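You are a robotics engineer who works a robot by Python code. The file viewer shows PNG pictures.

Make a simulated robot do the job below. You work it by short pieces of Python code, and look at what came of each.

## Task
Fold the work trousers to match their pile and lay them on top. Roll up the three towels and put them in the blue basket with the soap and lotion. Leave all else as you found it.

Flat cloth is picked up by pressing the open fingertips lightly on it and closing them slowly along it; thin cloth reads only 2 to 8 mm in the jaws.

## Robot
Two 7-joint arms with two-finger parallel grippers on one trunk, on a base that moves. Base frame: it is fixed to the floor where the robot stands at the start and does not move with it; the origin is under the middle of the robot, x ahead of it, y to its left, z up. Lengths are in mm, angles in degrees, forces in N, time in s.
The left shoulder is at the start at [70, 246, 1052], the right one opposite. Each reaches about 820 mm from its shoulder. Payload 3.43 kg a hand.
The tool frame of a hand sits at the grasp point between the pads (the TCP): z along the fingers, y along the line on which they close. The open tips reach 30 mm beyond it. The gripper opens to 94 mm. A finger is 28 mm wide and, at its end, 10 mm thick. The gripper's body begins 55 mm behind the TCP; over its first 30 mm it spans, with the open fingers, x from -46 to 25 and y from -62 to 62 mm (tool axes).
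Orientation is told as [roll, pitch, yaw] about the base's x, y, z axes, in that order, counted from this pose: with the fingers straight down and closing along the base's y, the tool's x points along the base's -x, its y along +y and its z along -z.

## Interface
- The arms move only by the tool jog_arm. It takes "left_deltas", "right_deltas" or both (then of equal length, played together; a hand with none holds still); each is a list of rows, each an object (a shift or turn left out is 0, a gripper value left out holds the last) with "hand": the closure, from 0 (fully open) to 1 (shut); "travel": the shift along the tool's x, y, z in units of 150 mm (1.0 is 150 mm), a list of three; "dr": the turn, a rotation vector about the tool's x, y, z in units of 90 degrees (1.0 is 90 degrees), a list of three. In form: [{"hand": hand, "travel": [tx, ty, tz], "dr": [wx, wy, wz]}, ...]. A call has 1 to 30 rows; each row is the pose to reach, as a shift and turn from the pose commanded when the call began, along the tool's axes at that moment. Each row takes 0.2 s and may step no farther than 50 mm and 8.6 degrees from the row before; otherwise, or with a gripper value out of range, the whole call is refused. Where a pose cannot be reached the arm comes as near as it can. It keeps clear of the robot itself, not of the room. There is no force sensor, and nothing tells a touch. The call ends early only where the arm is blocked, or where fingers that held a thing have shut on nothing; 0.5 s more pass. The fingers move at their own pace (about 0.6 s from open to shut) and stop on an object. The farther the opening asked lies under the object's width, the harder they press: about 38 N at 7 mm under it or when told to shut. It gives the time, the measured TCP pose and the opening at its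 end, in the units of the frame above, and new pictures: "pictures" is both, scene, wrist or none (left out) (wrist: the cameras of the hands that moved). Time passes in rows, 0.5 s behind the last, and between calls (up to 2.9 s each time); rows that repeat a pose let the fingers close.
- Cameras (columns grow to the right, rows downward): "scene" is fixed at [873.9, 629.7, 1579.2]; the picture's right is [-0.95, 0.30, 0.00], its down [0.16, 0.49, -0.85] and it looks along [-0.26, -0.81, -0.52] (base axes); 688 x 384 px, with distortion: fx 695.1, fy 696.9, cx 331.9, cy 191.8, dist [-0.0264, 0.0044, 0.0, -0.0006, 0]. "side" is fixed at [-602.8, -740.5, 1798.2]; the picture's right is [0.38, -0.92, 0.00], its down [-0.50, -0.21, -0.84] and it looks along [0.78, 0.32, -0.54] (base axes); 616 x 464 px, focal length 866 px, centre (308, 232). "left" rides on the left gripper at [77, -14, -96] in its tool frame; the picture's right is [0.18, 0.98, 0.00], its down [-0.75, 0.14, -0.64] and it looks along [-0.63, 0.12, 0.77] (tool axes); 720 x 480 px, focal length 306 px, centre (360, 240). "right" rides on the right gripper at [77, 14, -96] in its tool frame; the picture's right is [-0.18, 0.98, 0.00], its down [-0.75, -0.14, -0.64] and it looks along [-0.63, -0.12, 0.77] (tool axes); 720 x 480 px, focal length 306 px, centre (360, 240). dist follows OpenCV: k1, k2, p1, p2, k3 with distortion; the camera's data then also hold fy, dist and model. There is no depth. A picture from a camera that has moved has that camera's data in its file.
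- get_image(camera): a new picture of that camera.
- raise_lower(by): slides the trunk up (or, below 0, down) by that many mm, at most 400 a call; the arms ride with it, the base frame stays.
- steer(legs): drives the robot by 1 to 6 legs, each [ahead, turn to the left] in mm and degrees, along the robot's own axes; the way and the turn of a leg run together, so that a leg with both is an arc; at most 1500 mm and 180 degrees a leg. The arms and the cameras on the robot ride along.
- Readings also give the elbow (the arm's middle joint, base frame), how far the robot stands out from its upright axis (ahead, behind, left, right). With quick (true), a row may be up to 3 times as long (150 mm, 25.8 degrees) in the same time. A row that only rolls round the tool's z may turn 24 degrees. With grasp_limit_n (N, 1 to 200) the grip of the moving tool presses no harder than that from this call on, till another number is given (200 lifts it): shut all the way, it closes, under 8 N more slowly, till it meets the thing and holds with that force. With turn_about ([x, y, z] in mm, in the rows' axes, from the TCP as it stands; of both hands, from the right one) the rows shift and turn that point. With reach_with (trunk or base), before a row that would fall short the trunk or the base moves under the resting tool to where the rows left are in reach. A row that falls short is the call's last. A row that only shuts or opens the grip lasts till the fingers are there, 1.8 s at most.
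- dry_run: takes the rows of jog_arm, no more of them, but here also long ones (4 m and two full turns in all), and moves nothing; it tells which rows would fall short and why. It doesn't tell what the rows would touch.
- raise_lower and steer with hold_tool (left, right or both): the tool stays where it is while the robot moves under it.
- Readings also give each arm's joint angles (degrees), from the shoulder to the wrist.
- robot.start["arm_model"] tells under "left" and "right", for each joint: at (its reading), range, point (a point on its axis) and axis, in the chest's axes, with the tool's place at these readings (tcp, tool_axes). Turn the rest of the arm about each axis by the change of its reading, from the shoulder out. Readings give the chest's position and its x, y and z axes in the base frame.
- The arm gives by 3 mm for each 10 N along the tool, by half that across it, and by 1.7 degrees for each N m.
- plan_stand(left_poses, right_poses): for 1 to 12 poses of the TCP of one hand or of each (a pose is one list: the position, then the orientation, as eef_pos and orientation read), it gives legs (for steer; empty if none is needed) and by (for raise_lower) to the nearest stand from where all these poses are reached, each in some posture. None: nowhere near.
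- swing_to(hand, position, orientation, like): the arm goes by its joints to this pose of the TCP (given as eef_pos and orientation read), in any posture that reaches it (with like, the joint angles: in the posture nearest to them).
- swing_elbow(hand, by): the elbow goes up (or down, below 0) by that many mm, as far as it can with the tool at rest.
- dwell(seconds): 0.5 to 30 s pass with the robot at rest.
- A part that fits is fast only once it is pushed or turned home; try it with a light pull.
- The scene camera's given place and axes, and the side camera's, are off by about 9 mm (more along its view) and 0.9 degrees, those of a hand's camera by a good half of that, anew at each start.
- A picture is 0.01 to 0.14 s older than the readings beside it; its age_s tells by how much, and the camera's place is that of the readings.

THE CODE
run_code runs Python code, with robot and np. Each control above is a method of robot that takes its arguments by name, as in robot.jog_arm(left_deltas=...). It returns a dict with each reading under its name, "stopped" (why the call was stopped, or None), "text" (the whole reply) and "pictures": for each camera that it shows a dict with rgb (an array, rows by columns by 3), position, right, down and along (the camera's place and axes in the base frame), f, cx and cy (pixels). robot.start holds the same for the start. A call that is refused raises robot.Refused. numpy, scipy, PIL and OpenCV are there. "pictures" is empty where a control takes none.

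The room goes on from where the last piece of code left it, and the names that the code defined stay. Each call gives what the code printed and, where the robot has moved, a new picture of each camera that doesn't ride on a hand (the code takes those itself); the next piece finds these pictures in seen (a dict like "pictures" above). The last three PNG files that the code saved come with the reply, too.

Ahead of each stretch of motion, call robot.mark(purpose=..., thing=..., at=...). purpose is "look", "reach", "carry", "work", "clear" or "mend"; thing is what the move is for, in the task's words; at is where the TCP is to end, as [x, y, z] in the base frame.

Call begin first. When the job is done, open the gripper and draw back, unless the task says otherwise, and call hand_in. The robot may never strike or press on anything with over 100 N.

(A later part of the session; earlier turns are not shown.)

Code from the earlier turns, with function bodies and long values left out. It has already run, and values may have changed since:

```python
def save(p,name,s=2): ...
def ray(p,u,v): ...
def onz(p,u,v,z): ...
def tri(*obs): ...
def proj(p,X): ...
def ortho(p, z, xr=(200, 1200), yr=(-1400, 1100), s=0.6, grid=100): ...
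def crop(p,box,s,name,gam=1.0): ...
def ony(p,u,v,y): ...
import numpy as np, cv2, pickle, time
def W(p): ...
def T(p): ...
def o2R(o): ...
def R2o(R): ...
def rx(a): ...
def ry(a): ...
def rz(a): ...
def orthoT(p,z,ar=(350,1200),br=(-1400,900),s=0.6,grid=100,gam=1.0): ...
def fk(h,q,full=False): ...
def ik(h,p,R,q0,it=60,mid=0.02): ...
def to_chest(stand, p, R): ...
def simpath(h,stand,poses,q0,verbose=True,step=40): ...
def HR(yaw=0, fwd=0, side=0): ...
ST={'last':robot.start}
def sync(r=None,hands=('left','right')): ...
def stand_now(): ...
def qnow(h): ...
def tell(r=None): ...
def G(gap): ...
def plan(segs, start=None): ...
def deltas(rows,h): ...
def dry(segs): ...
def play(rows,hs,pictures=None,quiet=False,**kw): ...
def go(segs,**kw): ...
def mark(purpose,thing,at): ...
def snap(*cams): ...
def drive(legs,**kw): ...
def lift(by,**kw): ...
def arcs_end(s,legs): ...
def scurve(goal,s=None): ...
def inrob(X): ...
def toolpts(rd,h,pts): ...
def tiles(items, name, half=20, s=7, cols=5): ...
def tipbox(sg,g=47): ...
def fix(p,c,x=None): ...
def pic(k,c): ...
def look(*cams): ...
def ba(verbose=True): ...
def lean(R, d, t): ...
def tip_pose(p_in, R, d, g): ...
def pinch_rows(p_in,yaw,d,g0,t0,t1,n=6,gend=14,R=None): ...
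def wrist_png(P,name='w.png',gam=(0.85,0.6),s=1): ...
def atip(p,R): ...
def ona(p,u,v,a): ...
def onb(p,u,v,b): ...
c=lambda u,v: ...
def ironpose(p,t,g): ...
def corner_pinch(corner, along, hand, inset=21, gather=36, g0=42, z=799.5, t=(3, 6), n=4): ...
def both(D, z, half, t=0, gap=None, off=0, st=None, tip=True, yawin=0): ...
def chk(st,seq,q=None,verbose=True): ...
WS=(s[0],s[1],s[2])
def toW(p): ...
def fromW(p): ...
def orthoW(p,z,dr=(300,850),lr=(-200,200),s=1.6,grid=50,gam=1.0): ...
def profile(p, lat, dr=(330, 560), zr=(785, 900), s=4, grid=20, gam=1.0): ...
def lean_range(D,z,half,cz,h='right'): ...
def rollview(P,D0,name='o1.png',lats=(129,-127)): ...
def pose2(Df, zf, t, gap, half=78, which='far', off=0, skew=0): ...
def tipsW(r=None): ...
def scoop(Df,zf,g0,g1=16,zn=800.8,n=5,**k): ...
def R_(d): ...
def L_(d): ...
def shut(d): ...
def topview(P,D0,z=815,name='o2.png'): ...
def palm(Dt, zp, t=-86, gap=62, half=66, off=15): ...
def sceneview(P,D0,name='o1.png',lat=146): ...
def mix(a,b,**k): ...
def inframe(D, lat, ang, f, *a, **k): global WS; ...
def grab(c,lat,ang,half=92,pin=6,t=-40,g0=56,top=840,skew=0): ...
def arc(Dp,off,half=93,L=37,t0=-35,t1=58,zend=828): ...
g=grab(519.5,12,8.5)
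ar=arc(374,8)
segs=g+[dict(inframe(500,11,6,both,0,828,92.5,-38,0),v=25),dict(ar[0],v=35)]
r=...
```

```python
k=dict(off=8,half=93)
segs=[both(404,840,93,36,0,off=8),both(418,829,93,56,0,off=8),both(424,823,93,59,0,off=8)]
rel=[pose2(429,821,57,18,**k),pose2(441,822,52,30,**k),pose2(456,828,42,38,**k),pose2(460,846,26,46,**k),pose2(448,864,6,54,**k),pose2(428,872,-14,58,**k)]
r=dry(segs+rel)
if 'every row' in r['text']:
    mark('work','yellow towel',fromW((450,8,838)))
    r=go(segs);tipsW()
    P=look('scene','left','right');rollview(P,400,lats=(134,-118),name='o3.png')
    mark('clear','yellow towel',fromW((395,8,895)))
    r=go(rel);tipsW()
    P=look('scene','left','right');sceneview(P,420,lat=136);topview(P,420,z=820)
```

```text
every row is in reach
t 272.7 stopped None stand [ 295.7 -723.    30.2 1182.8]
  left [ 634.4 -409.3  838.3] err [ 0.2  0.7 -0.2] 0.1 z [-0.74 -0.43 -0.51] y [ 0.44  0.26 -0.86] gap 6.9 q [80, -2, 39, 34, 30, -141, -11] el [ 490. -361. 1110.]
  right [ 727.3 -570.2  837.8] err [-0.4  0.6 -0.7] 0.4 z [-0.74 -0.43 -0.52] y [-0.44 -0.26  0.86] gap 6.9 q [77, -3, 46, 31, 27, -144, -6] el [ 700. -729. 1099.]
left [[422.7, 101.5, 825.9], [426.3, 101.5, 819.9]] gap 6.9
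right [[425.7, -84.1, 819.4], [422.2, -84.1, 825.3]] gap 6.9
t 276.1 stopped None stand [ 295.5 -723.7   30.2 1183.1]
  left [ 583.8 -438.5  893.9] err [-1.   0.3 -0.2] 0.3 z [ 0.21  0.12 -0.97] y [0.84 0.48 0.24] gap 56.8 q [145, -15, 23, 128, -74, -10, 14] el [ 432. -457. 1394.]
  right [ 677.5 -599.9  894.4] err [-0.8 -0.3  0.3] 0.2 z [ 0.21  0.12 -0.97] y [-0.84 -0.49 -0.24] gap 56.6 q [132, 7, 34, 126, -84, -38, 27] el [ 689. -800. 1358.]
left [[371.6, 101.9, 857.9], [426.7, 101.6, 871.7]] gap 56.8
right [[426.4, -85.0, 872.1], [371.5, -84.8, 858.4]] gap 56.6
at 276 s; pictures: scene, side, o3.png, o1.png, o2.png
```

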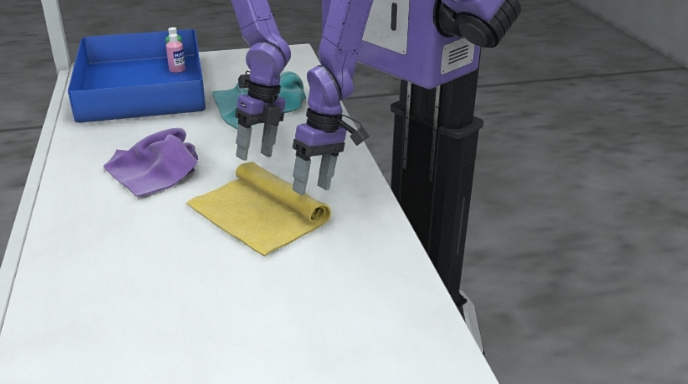

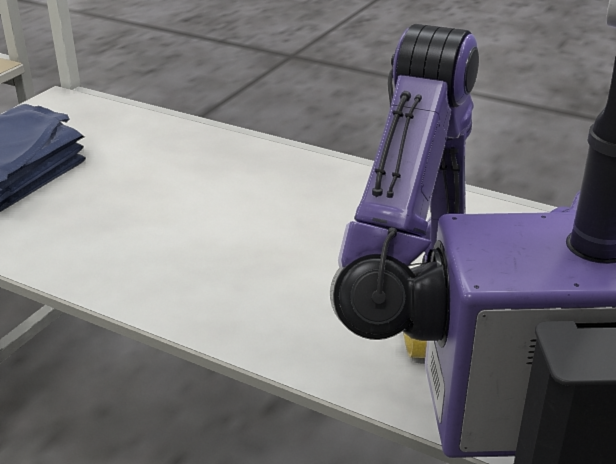

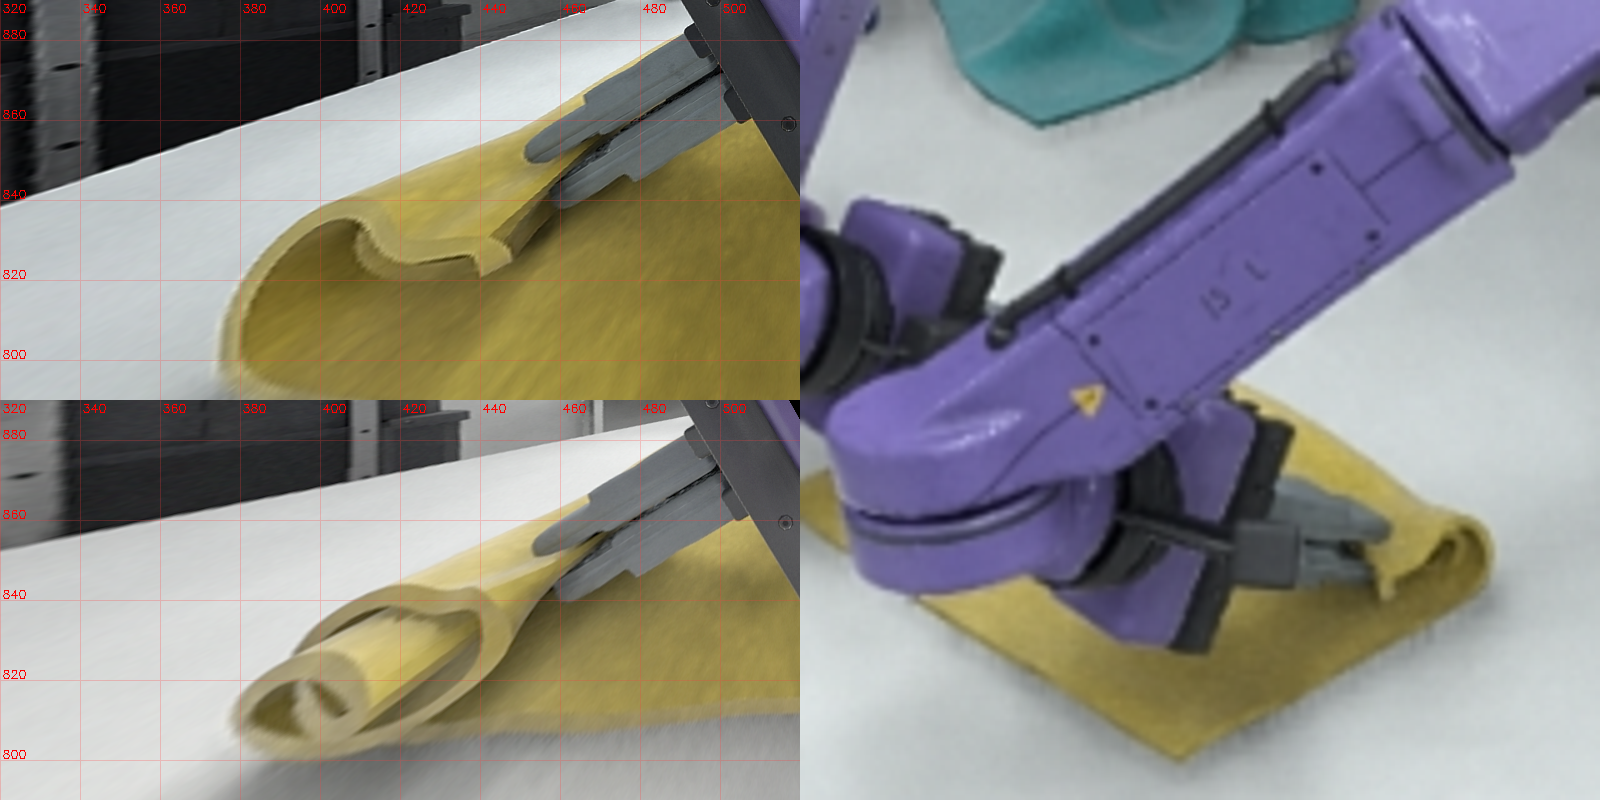

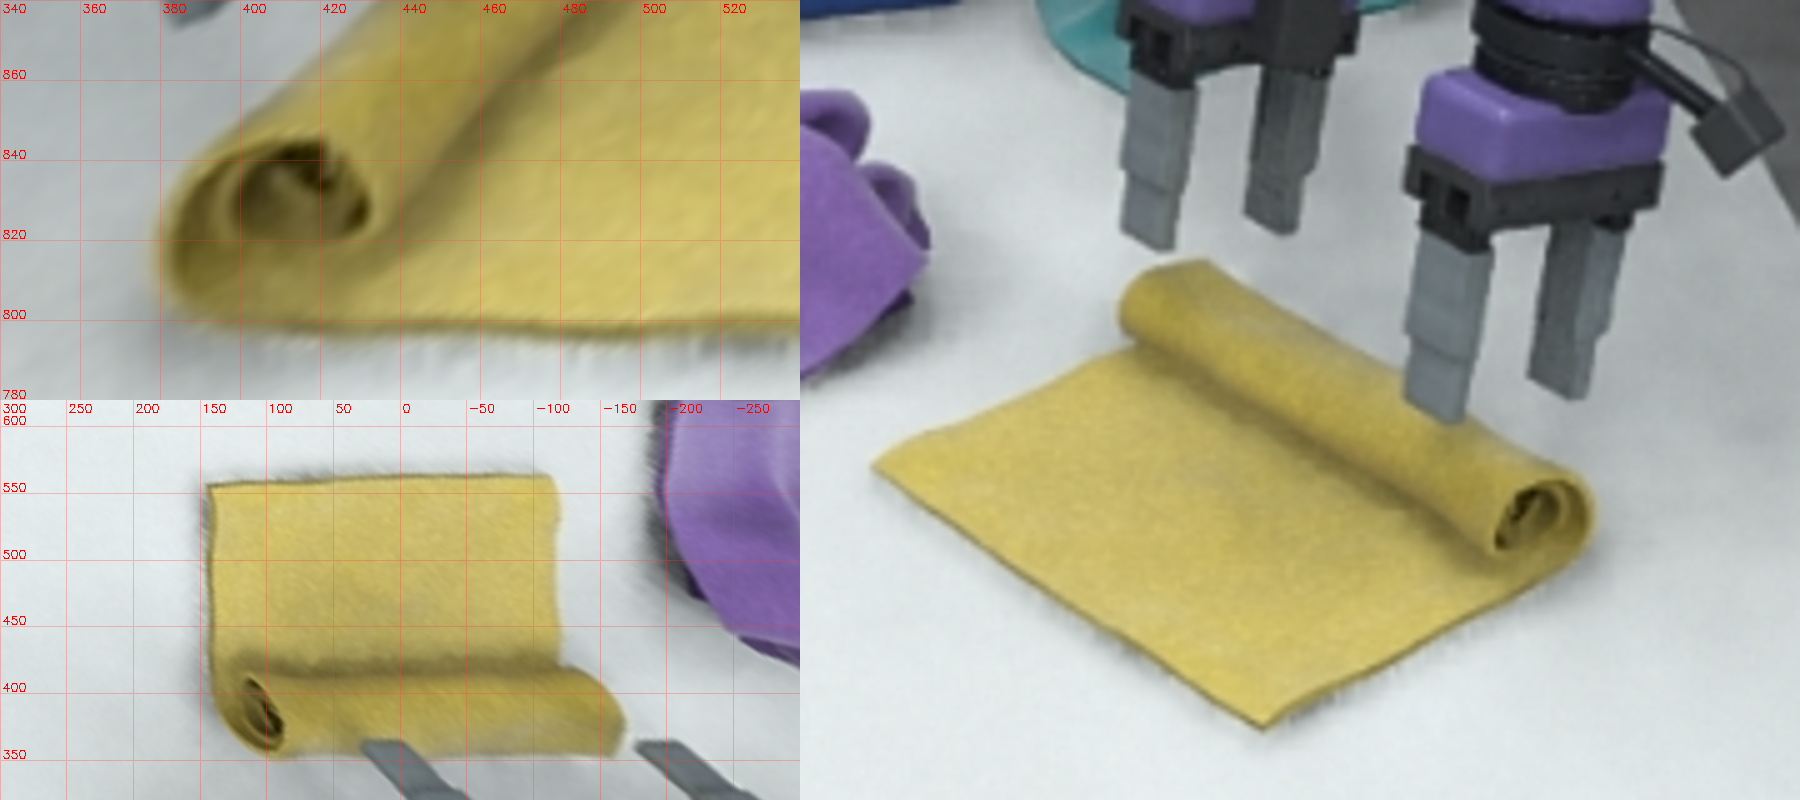

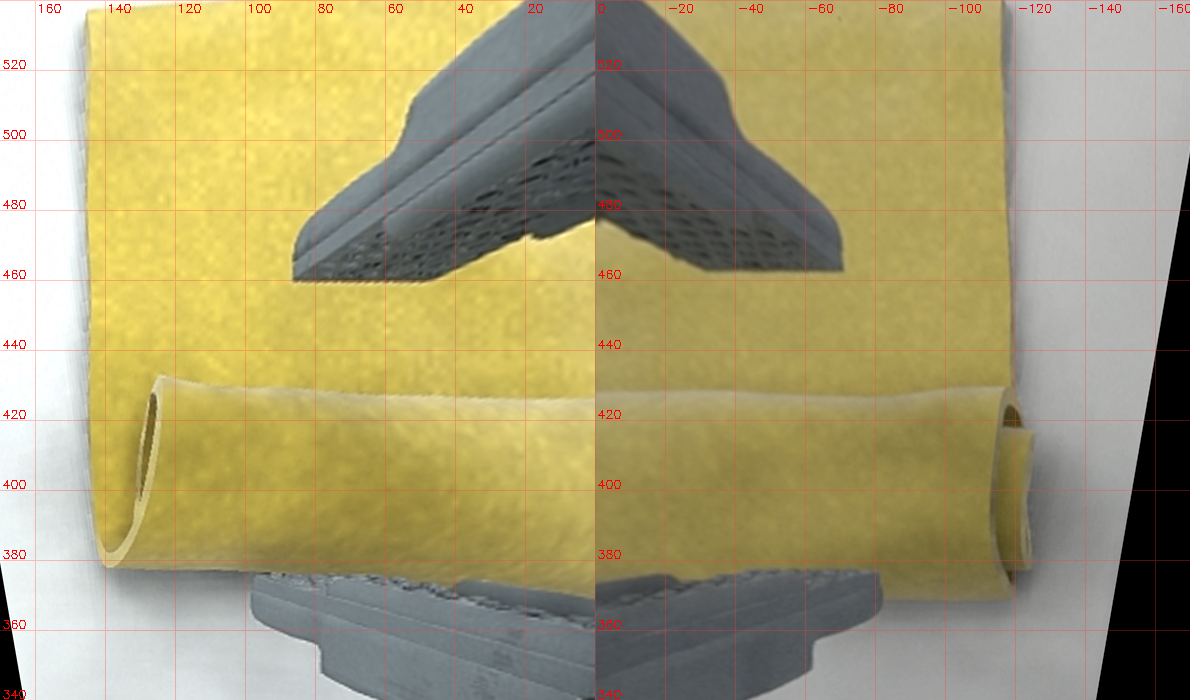

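```python
mark('reach','yellow towel',fromW((395,8,895)))
for h,by in(('left',-190),('right',-160)):
    r=robot.swing_elbow(hand=h,by=by);ST['last']=r
tell(r)
def arc2(c0,off,half=93,adv=96,t1=48):
    B=lambda d,z,t:both(c0+d,z,half,t,0,off=off)
    return [B(-12,832,-34),B(12,852,-14),B(48,866,10),B(adv-20,854,32),B(adv-3,834,t1-2),B(adv,826,t1)]
g=grab(401,9,-1.5,pin=8,top=844,g0=60)
ar=arc2(356,9)
r=dry(g+ar)
if 'every row' in r['text']:
    mark('work','yellow towel',fromW((474,9,846)))
    r=go(g+[dict(ar[0],v=30)]+ar[1:]);tipsW()
    P=look('scene','left','right');rollview(P,430,lats=(134,-118));wrist_png(P)
```

```text
t 279.6 stopped None stand [ 295.7 -722.9   30.2 1182.9]
  left [ 584.7 -438.1  894. ] err [-0.1  0.7 -0.1] 0.3 z [ 0.21  0.12 -0.97] y [0.84 0.48 0.24] gap 56.8 q [98, 40, 63, 128, -90, -82, 27] el [ 356. -212. 1202.]
  right [ 678.  -599.1  893.5] err [-0.3  0.4 -0.6] 0.2 z [ 0.21  0.12 -0.97] y [-0.84 -0.49 -0.24] gap 56.6 q [98, 36, 63, 126, -89, -82, 30] el [ 771. -903. 1204.]
every row is in reach
t 285.1 stopped None stand [ 295.9 -723.    30.2 1183.3]
  left [ 654.9 -396.3  845.9] err [ 0.   0.5 -0.2] 0.2 z [-0.64 -0.38 -0.67] y [ 0.58  0.34 -0.74] gap 10.1 q [79, 7, 64, 43, -3, -131, -10] el [ 473. -325. 1116.]
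  right [ 747.9 -557.   845.5] err [-0.5  0.6 -0.6] 0.1 z [-0.64 -0.37 -0.67] y [-0.58 -0.34  0.74] gap 7.0 q [79, 4, 64, 40, -2, -131, -9] el [ 721. -752. 1113.]
left [[448.9, 102.3, 829.6], [455.6, 102.3, 822.1]] gap 10.1
right [[454.2, -83.2, 822.8], [449.5, -83.2, 828.0]] gap 7.0
at 285 s; pictures: scene, side, o1.png, w.png
```

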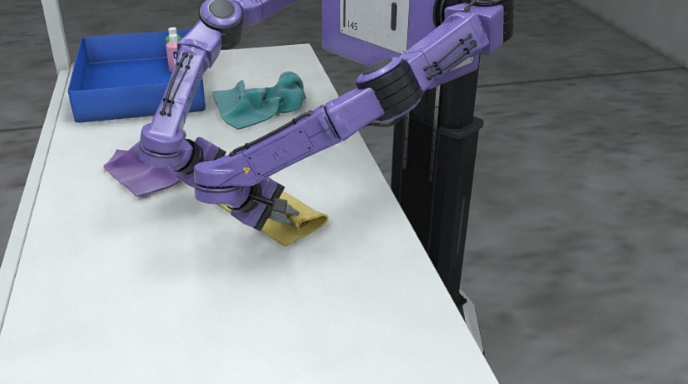

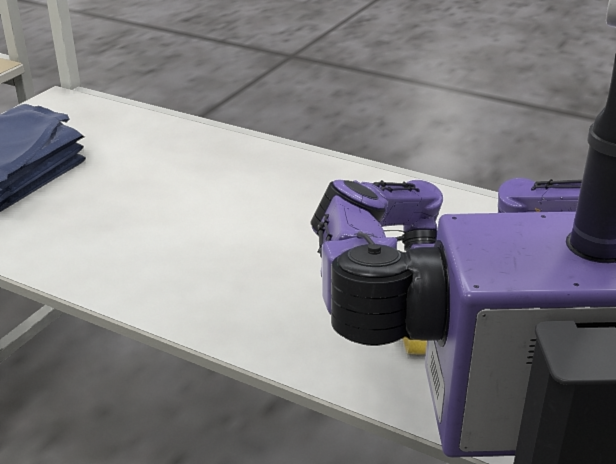

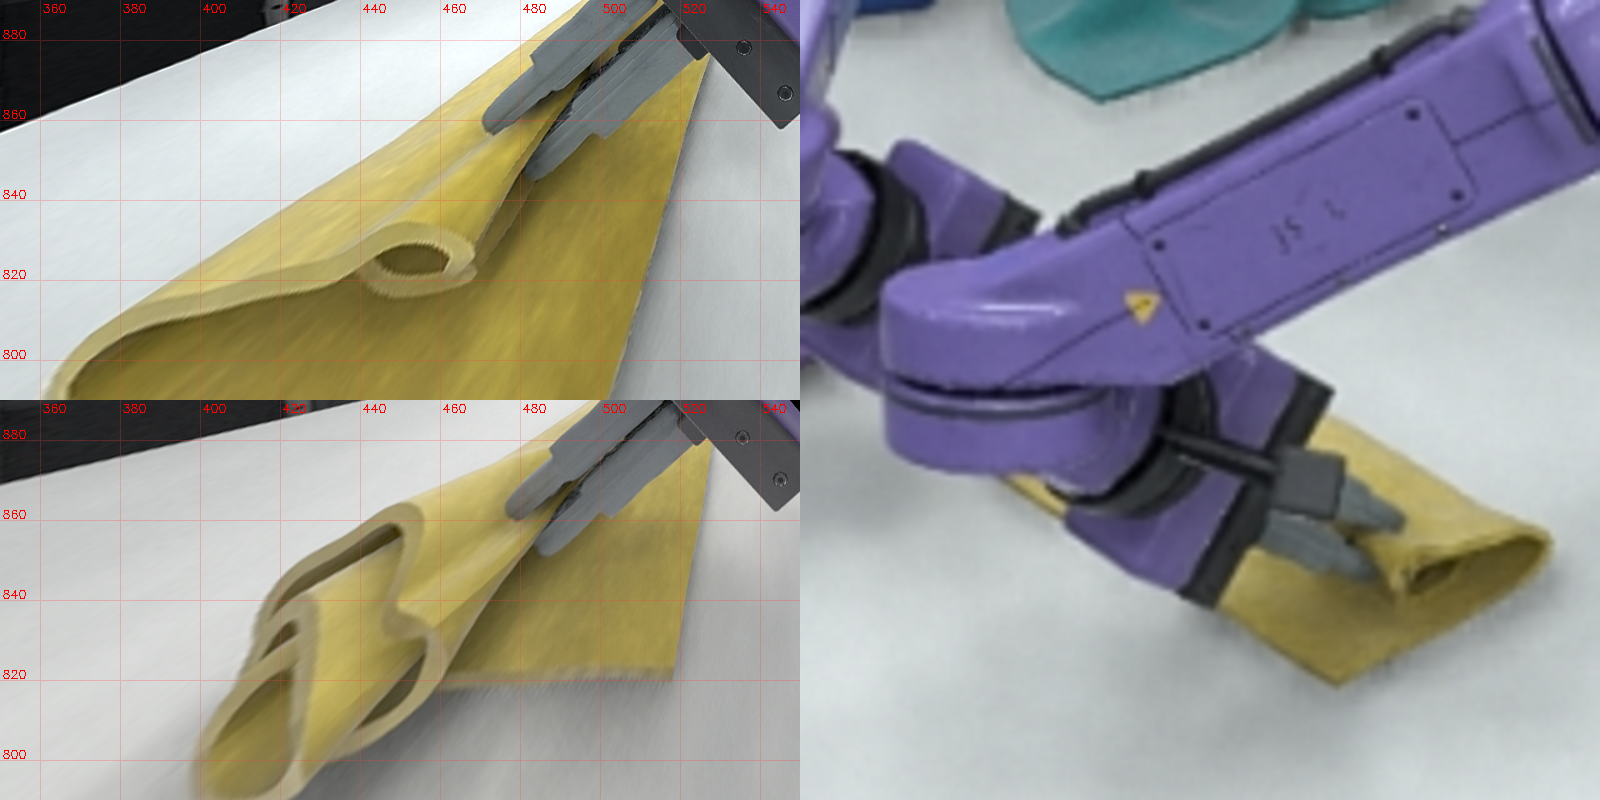

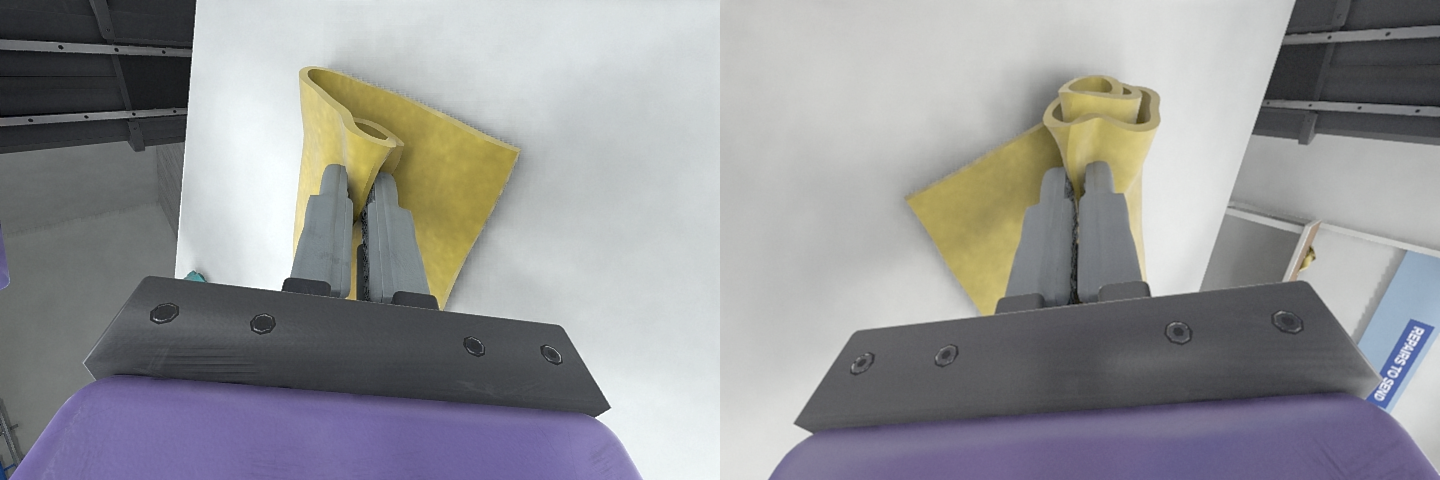

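```python
k=dict(off=16,half=93)
rel=[both(444,825,93,48,0,off=16),pose2(450,821.5,47,19,**k),pose2(461,824,42,30,**k),pose2(474,834,32,38,**k),pose2(472,854,16,46,**k),pose2(456,868,0,54,**k),pose2(432,876,-18,60,**k)]
mark('clear','yellow towel',fromW((395,16,897)))
r=go(rel);tipsW()
P=look('scene','left','right');sceneview(P,430,lat=140);topview(P,430,z=822);wrist_png(P)
```

```text
t 288.4 stopped None stand [ 295.7 -723.    30.2 1182.8]
  left [ 582.1 -430.7  894.7] err [-0.   0.3 -0.6] 0.2 z [ 0.27  0.16 -0.95] y [0.82 0.48 0.31] gap 61.1 q [100, 40, 60, 130, -96, -81, 30] el [ 352. -211. 1210.]
  right [ 674.9 -591.3  894.8] err [-0.8  0.5 -0.5] 0.3 z [ 0.27  0.15 -0.95] y [-0.82 -0.47 -0.31] gap 61.1 q [104, 31, 58, 127, -94, -78, 35] el [ 766. -883. 1229.]
left [[374.5, 109.4, 856.7], [432.6, 109.4, 875.6]] gap 61.1
right [[432.1, -76.3, 875.7], [374.0, -76.1, 856.8]] gap 61.1
at 288 s; pictures: scene, side, o1.png, o2.png, w.png
```

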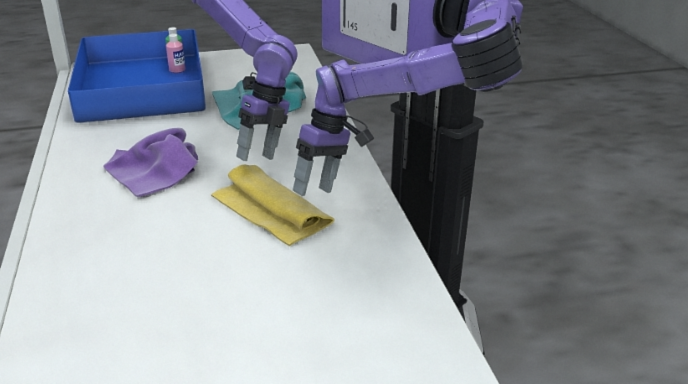

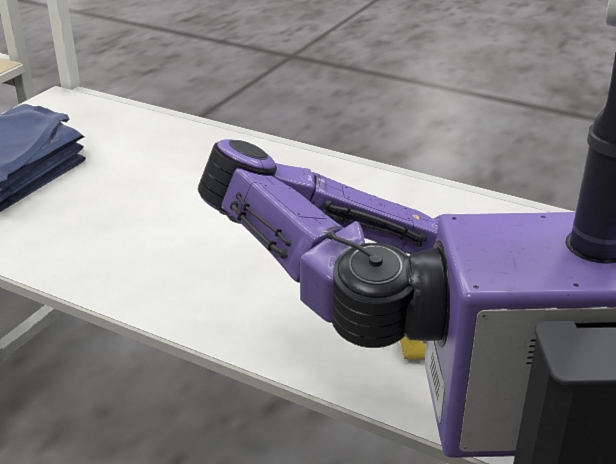

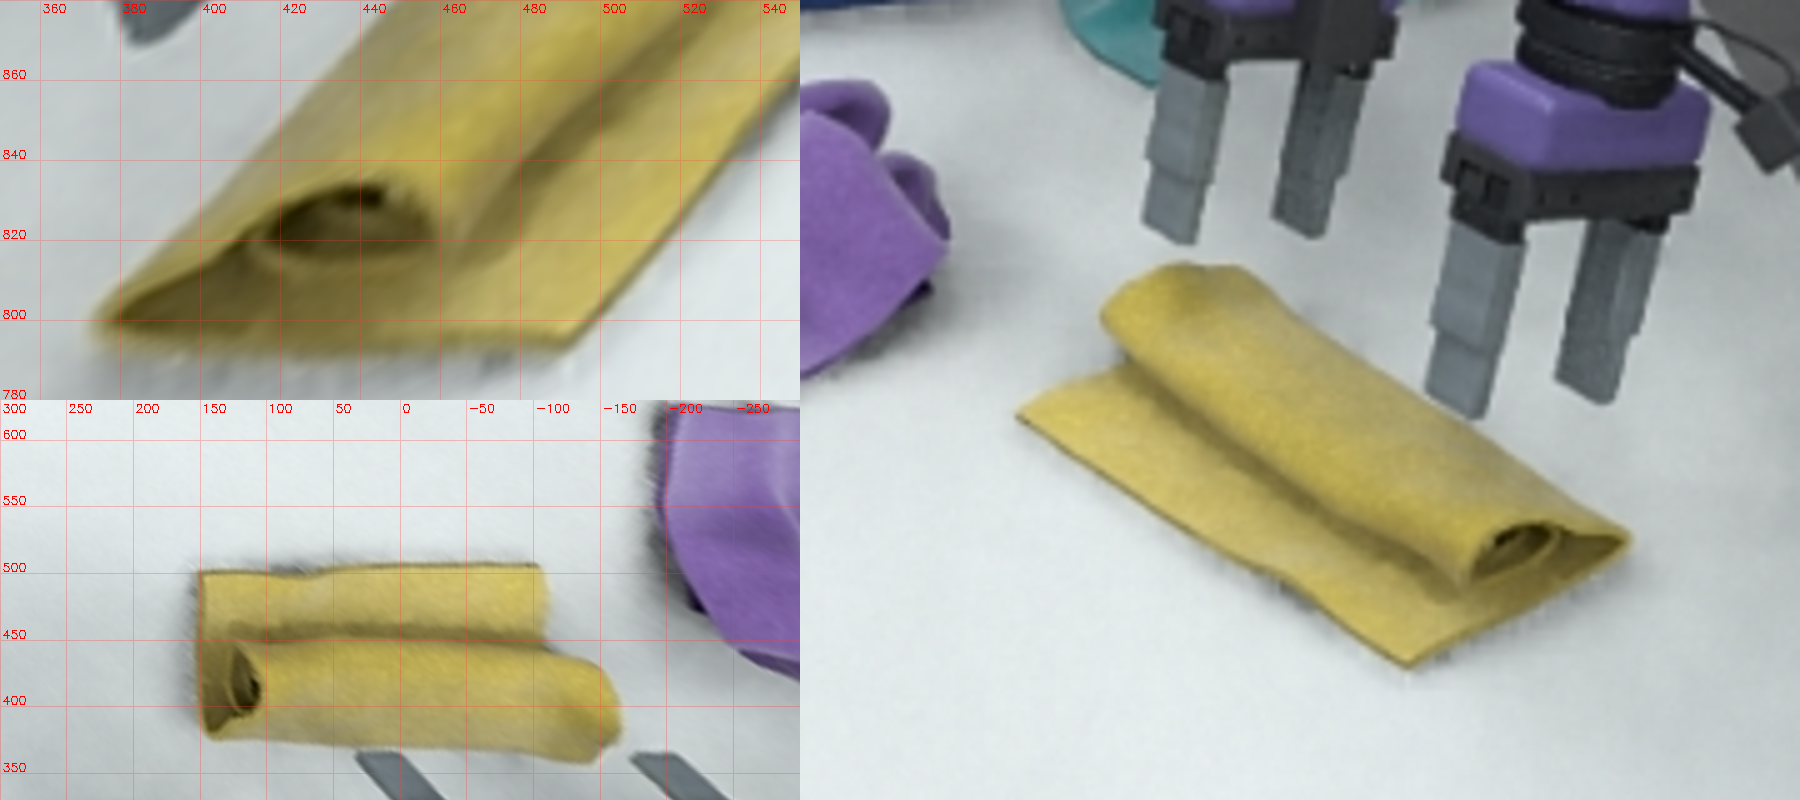

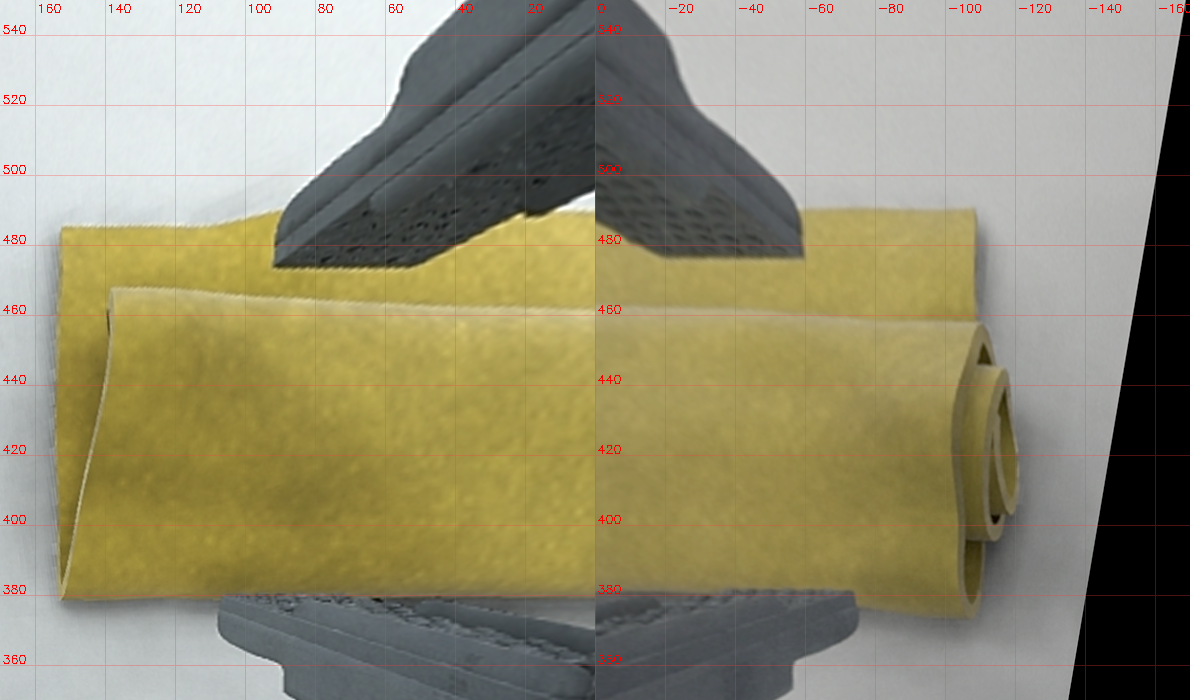

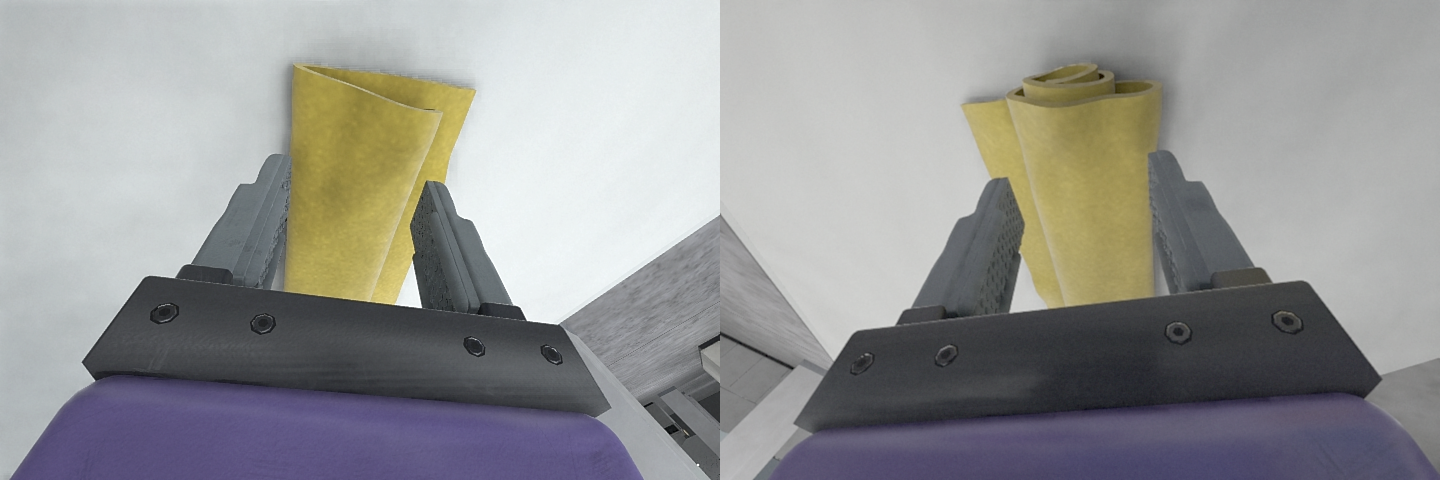

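```python
def grab(c,lat,ang,half=92,pin=6,t=-40,g0=56,top=840,skew=0,dz=0):
    F=lambda *a:inframe(c,lat,ang,pose2,*a,half=half,skew=skew)
    s=np.sin(np.radians(-t));zn=800.4+10*s+dz
    out=[dict(F(pin,max(top+24,zn+g0*s+22),t+8,g0+4),v=30),dict(F(pin,zn+g0*s,t,g0),v=14)]
    for g in np.linspace(g0,23,4)[1:]: out.append(F(pin,zn+g*s,t,g))
    out.append(shut(F(pin,zn+18*s+.5,t,17)))
    return out
g=grab(433.5,14,-2,half=90,pin=9,top=844,g0=53,dz=7)
B=lambda d,z,t:both(d,z,91,t,0,off=22)
ar=[dict(both(405,838,90,-34,0,off=18),v=25),dict(B(352,842,-20),v=30),B(350,848,5),B(366,842,32),B(382,830,56),B(388,825,62)]
r=dry(g+ar)
if 'every row' in r['text']:
    mark('work','yellow towel',fromW((414,22,839)))
    r=go(g+ar);tipsW()
    P=look('scene','left','right');rollview(P,390,lats=(146,-108));wrist_png(P)
```

```text
every row is in reach
t 293.7 stopped None stand [ 295.6 -723.2   30.2 1182.4]
  left [ 597.3 -417.1  838.5] err [-0.4  0.3 -0.6] 0.3 z [-0.77 -0.44 -0.47] y [ 0.4   0.23 -0.88] gap 0.0 q [79, 10, 56, 52, 13, -136, -5] el [ 463. -312. 1111.]
  right [ 688.9 -574.8  838.5] err [-0.3 -0.2 -0.6] 0.2 z [-0.77 -0.44 -0.47] y [-0.4  -0.24  0.88] gap 0.0 q [77, 3, 57, 45, 15, -138, -2] el [ 718. -753. 1101.]
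left [[387.8, 113.7, 824.5], [387.8, 113.7, 824.5]] gap 0.0
right [[387.6, -68.8, 824.5], [387.6, -68.8, 824.5]] gap 0.0
at 294 s; pictures: scene, side, o1.png, w.png
```

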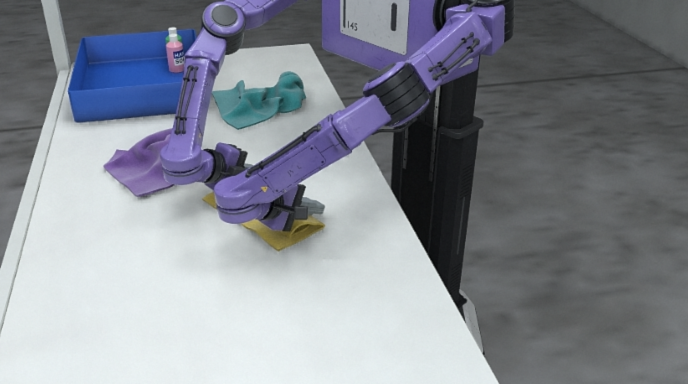

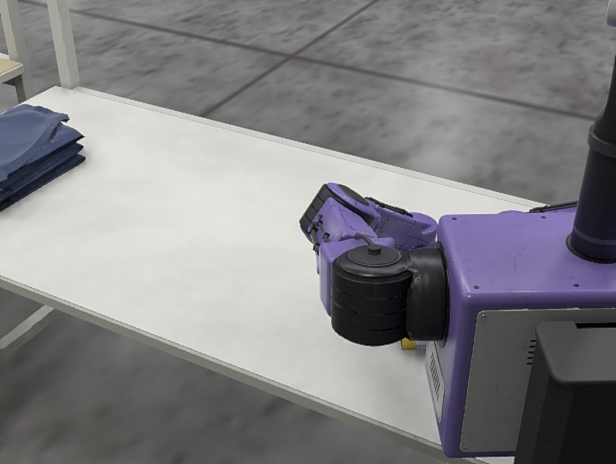

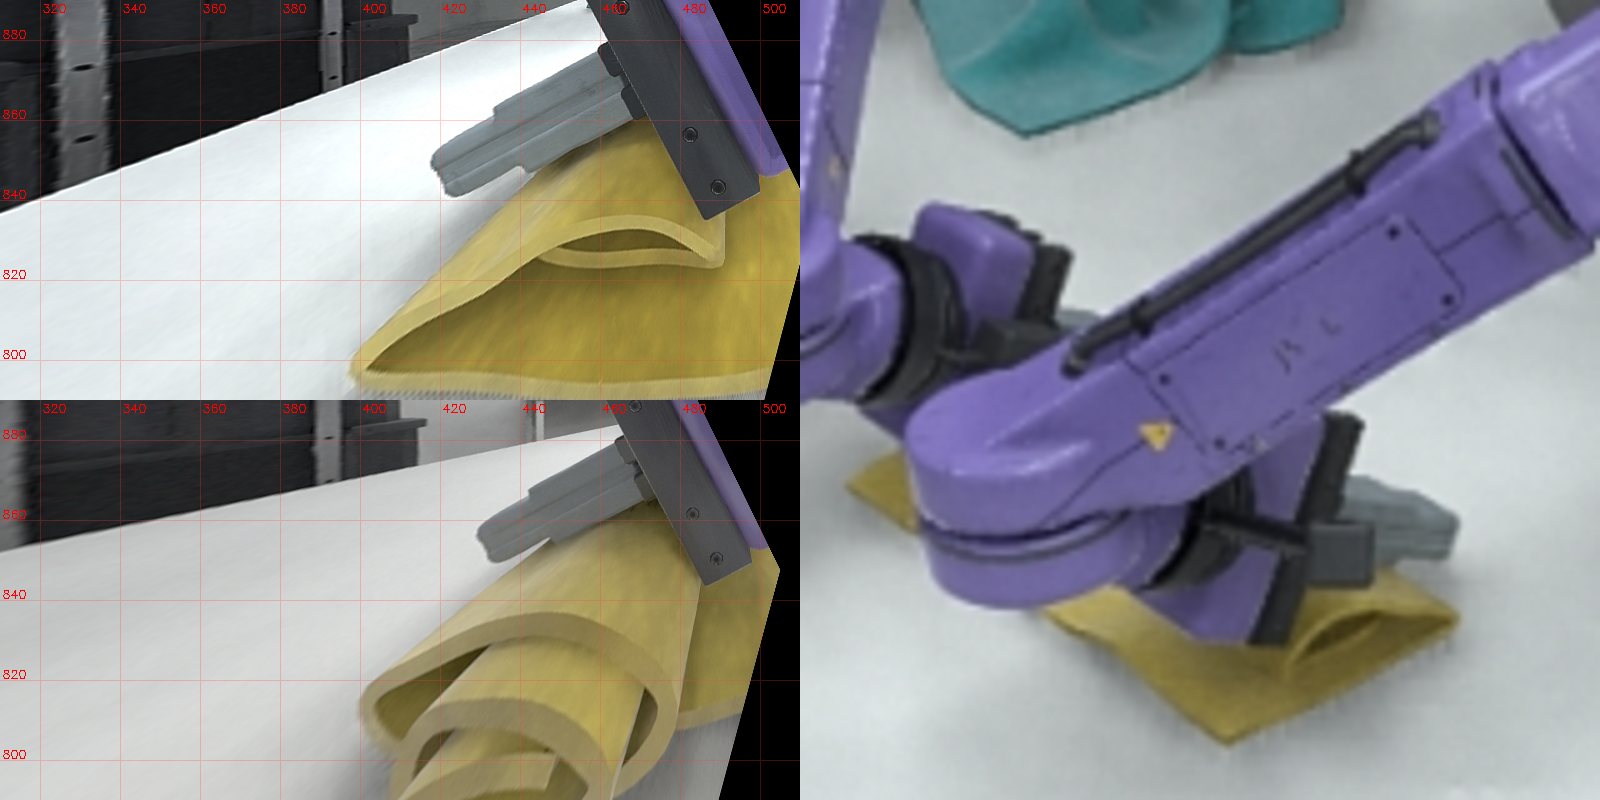

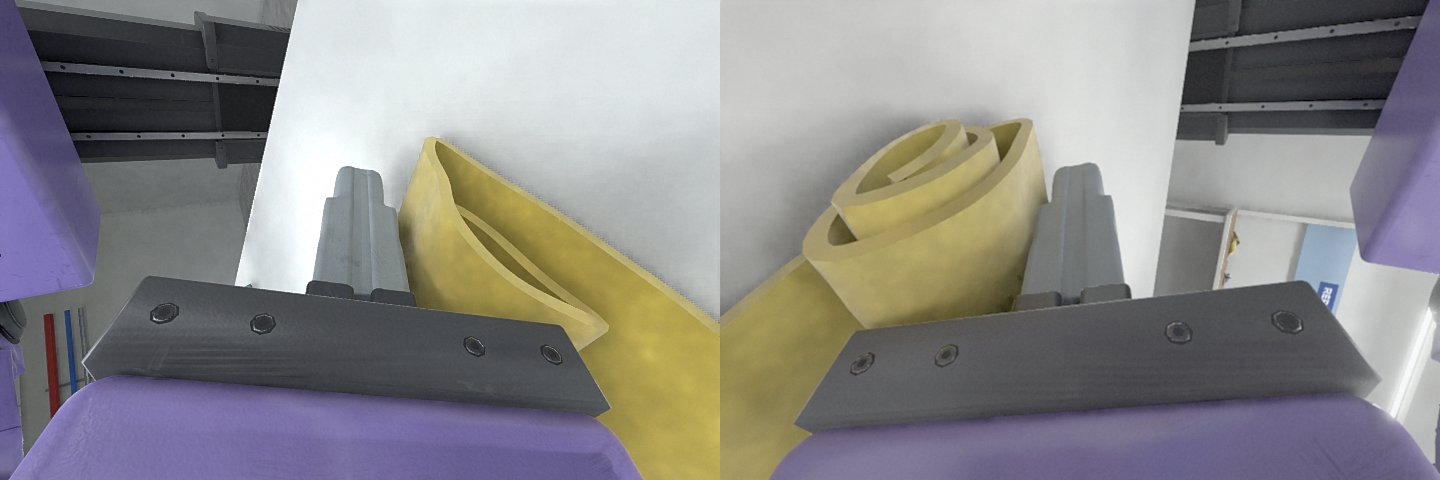

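```python
k=dict(off=16,half=90)
segs=[dict(both(392,848,91,56,10,off=21),v=25),both(420,872,90,30,45,off=18),both(446,872,90,-6,78,off=16)]
mark('mend','yellow towel',fromW((443,16,902)))
r=go(segs);tipsW()
P=look('scene','left','right');sceneview(P,450,lat=140);topview(P,450,z=822);wrist_png(P)
```

```text
t 296.5 stopped None stand [ 296.  -723.    30.2 1183. ]
  left [ 625.4 -408.4  901.3] err [-0.3  0.8 -0.5] 0.2 z [ 0.09  0.05 -0.99] y [0.86 0.5  0.1 ] gap 78.1 q [102, 36, 62, 114, -74, -78, 10] el [ 370. -221. 1219.]
  right [ 715.4 -564.4  901.1] err [-0.8  0.3 -0.7] 0.4 z [ 0.1   0.05 -0.99] y [-0.86 -0.5  -0.11] gap 78.1 q [103, 29, 61, 111, -73, -75, 13] el [ 766. -873. 1230.]
left [[407.2, 107.0, 867.4], [484.9, 106.9, 875.5]] gap 78.1
right [[484.4, -73.4, 875.6], [406.8, -73.2, 867.0]] gap 78.1
at 297 s; pictures: scene, side, o1.png, o2.png, w.png
```

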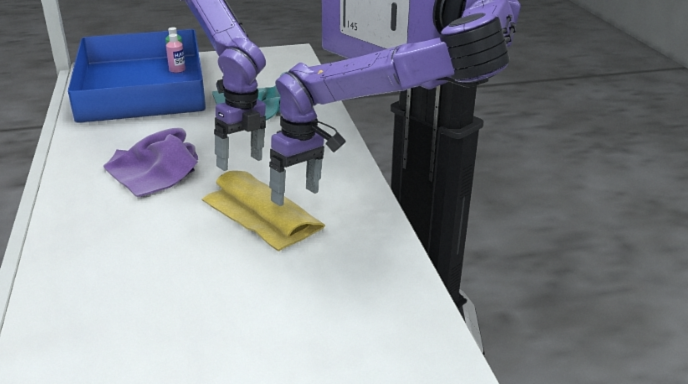

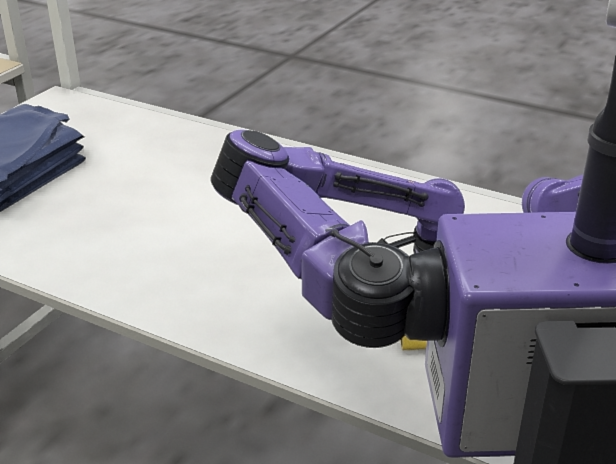

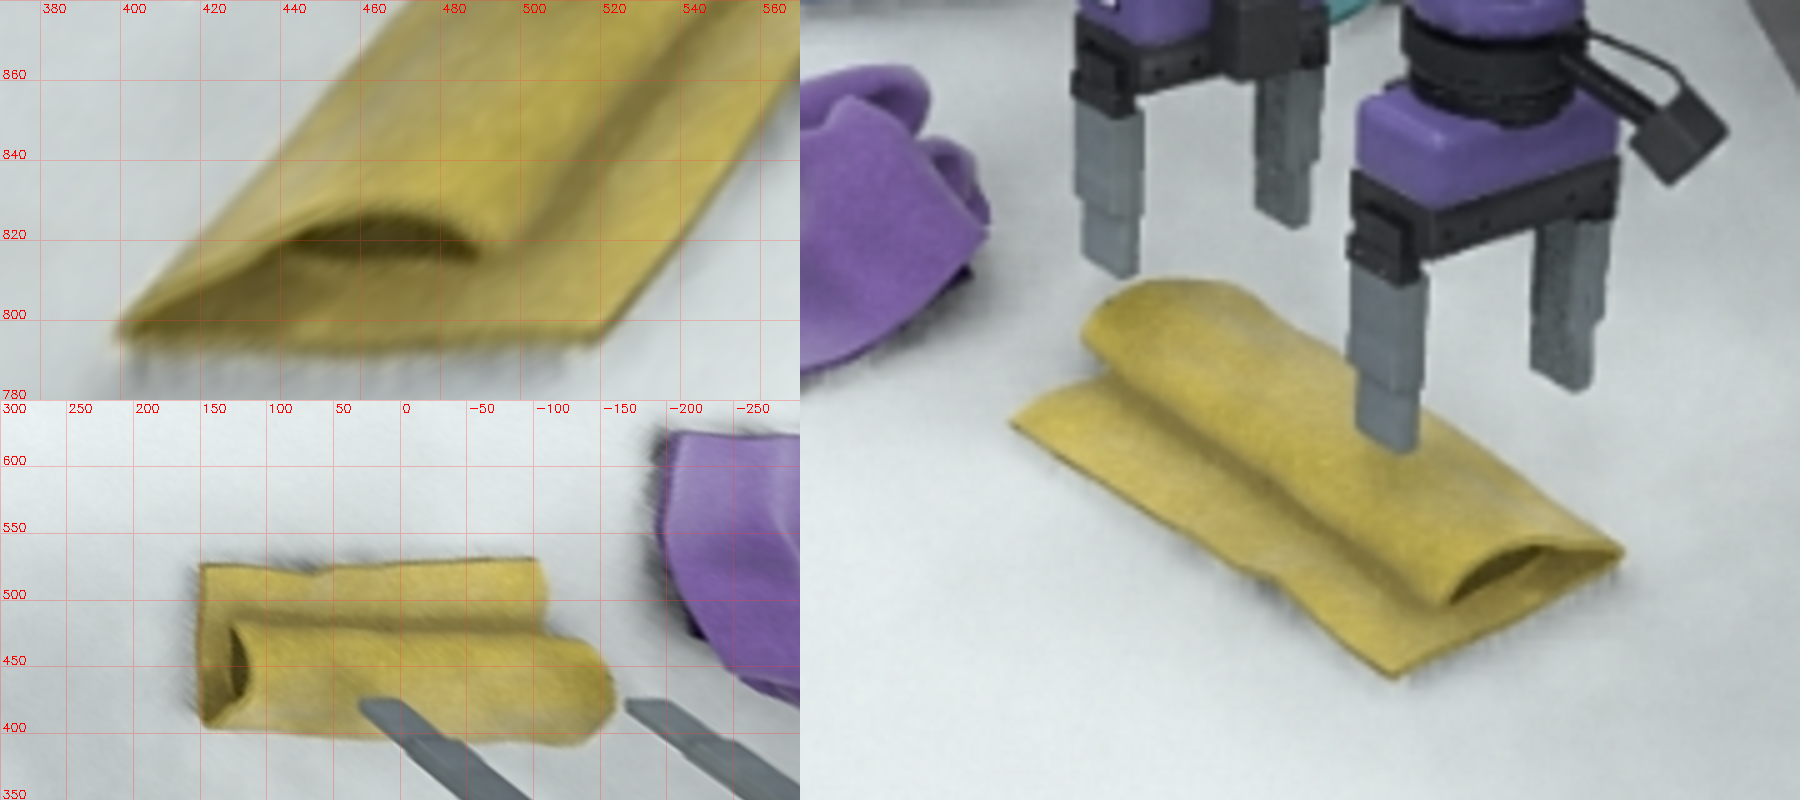

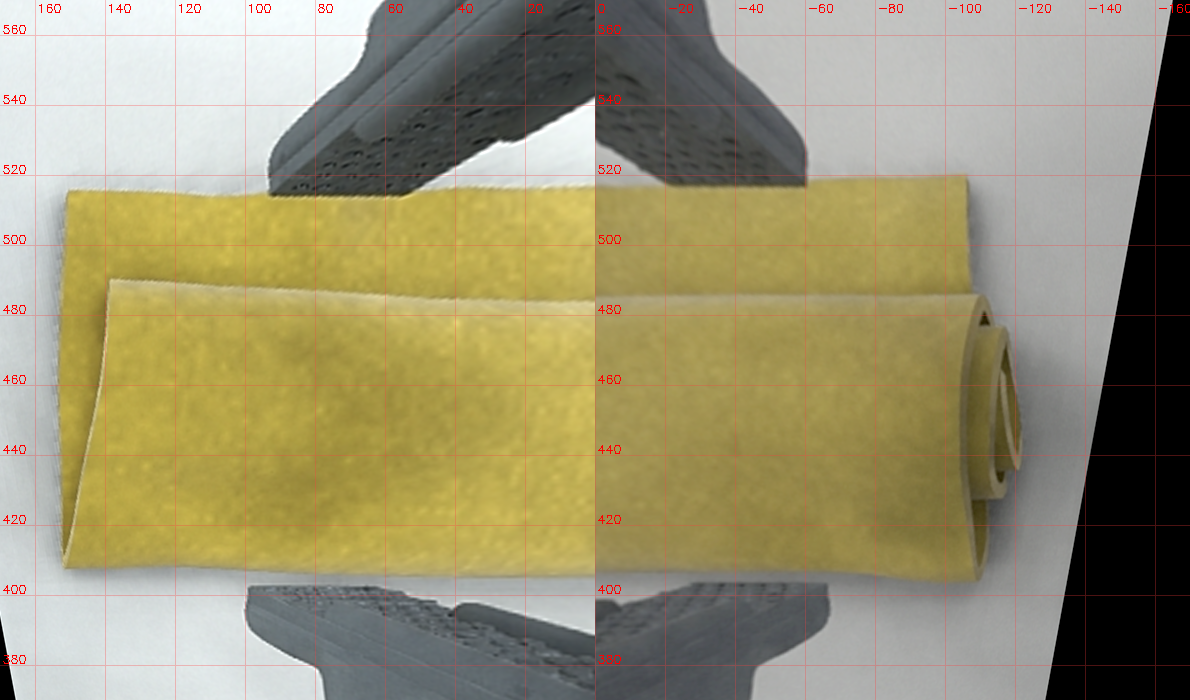

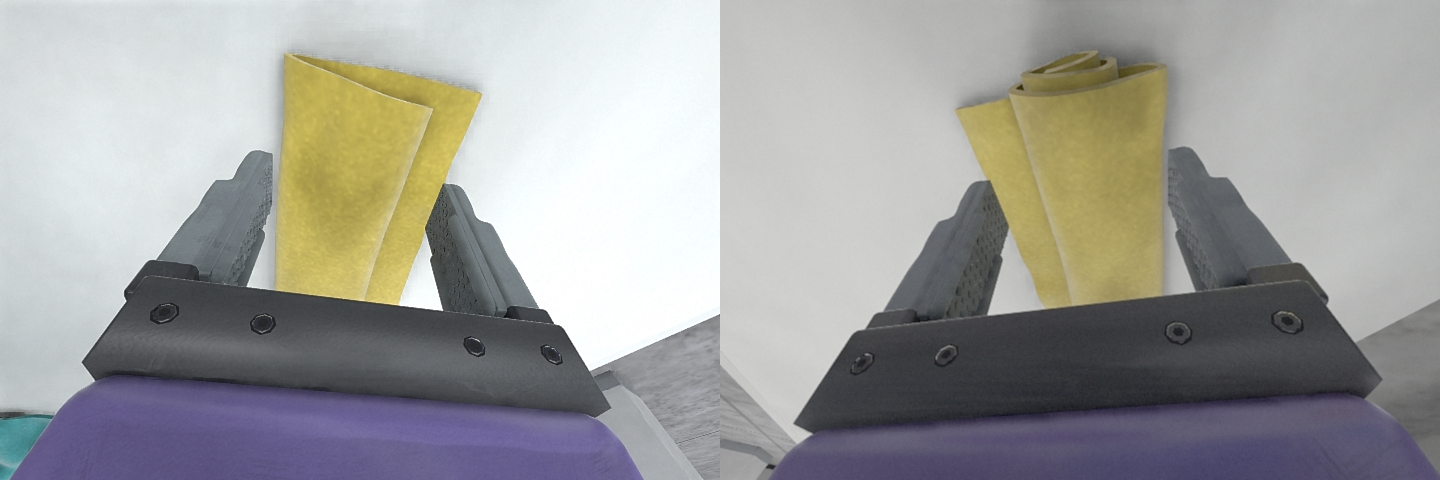

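```python
B=lambda d,z,t,g,off=14,half=88:both(d,z,half,t,g,off=off)
segs=[dict(B(458,834,-3,70),v=25),dict(B(458,811,-2,70),v=12),B(458,812,-2,56),B(458,815,-2,43),B(458,819,-2,31),B(458,822,-2,21),B(458,824,-2,13),dict(B(458,825,-2,13),n=1)]
mark('reach','yellow towel',fromW((458,14,850)))
r=go(segs);tipsW()
P=look('scene','left','right');sceneview(P,450,lat=140);wrist_png(P)
```

```text
t 299.3 stopped None stand [ 295.9 -722.9   30.2 1185.8]
  left [ 639.9 -405.1  854.8] err [-0.1  0.4 -0.2] 0.3 z [ 0.03  0.01 -1.  ] y [0.86 0.5  0.03] gap 18.2 q [94, 32, 62, 104, -74, -75, 4] el [ 390. -230. 1191.]
  right [ 727.8 -557.2  854.4] err [-0.6  0.5 -0.6] 0.2 z [ 0.03  0.02 -1.  ] y [-0.86 -0.5  -0.03] gap 16.8 q [96, 26, 60, 102, -72, -73, 5] el [ 768. -855. 1198.]
left [[448.9, 102.3, 824.5], [467.1, 102.3, 825.1]] gap 18.2
right [[466.0, -73.2, 824.7], [449.2, -73.2, 824.2]] gap 16.8
at 299 s; pictures: scene, side, o1.png, w.png
```

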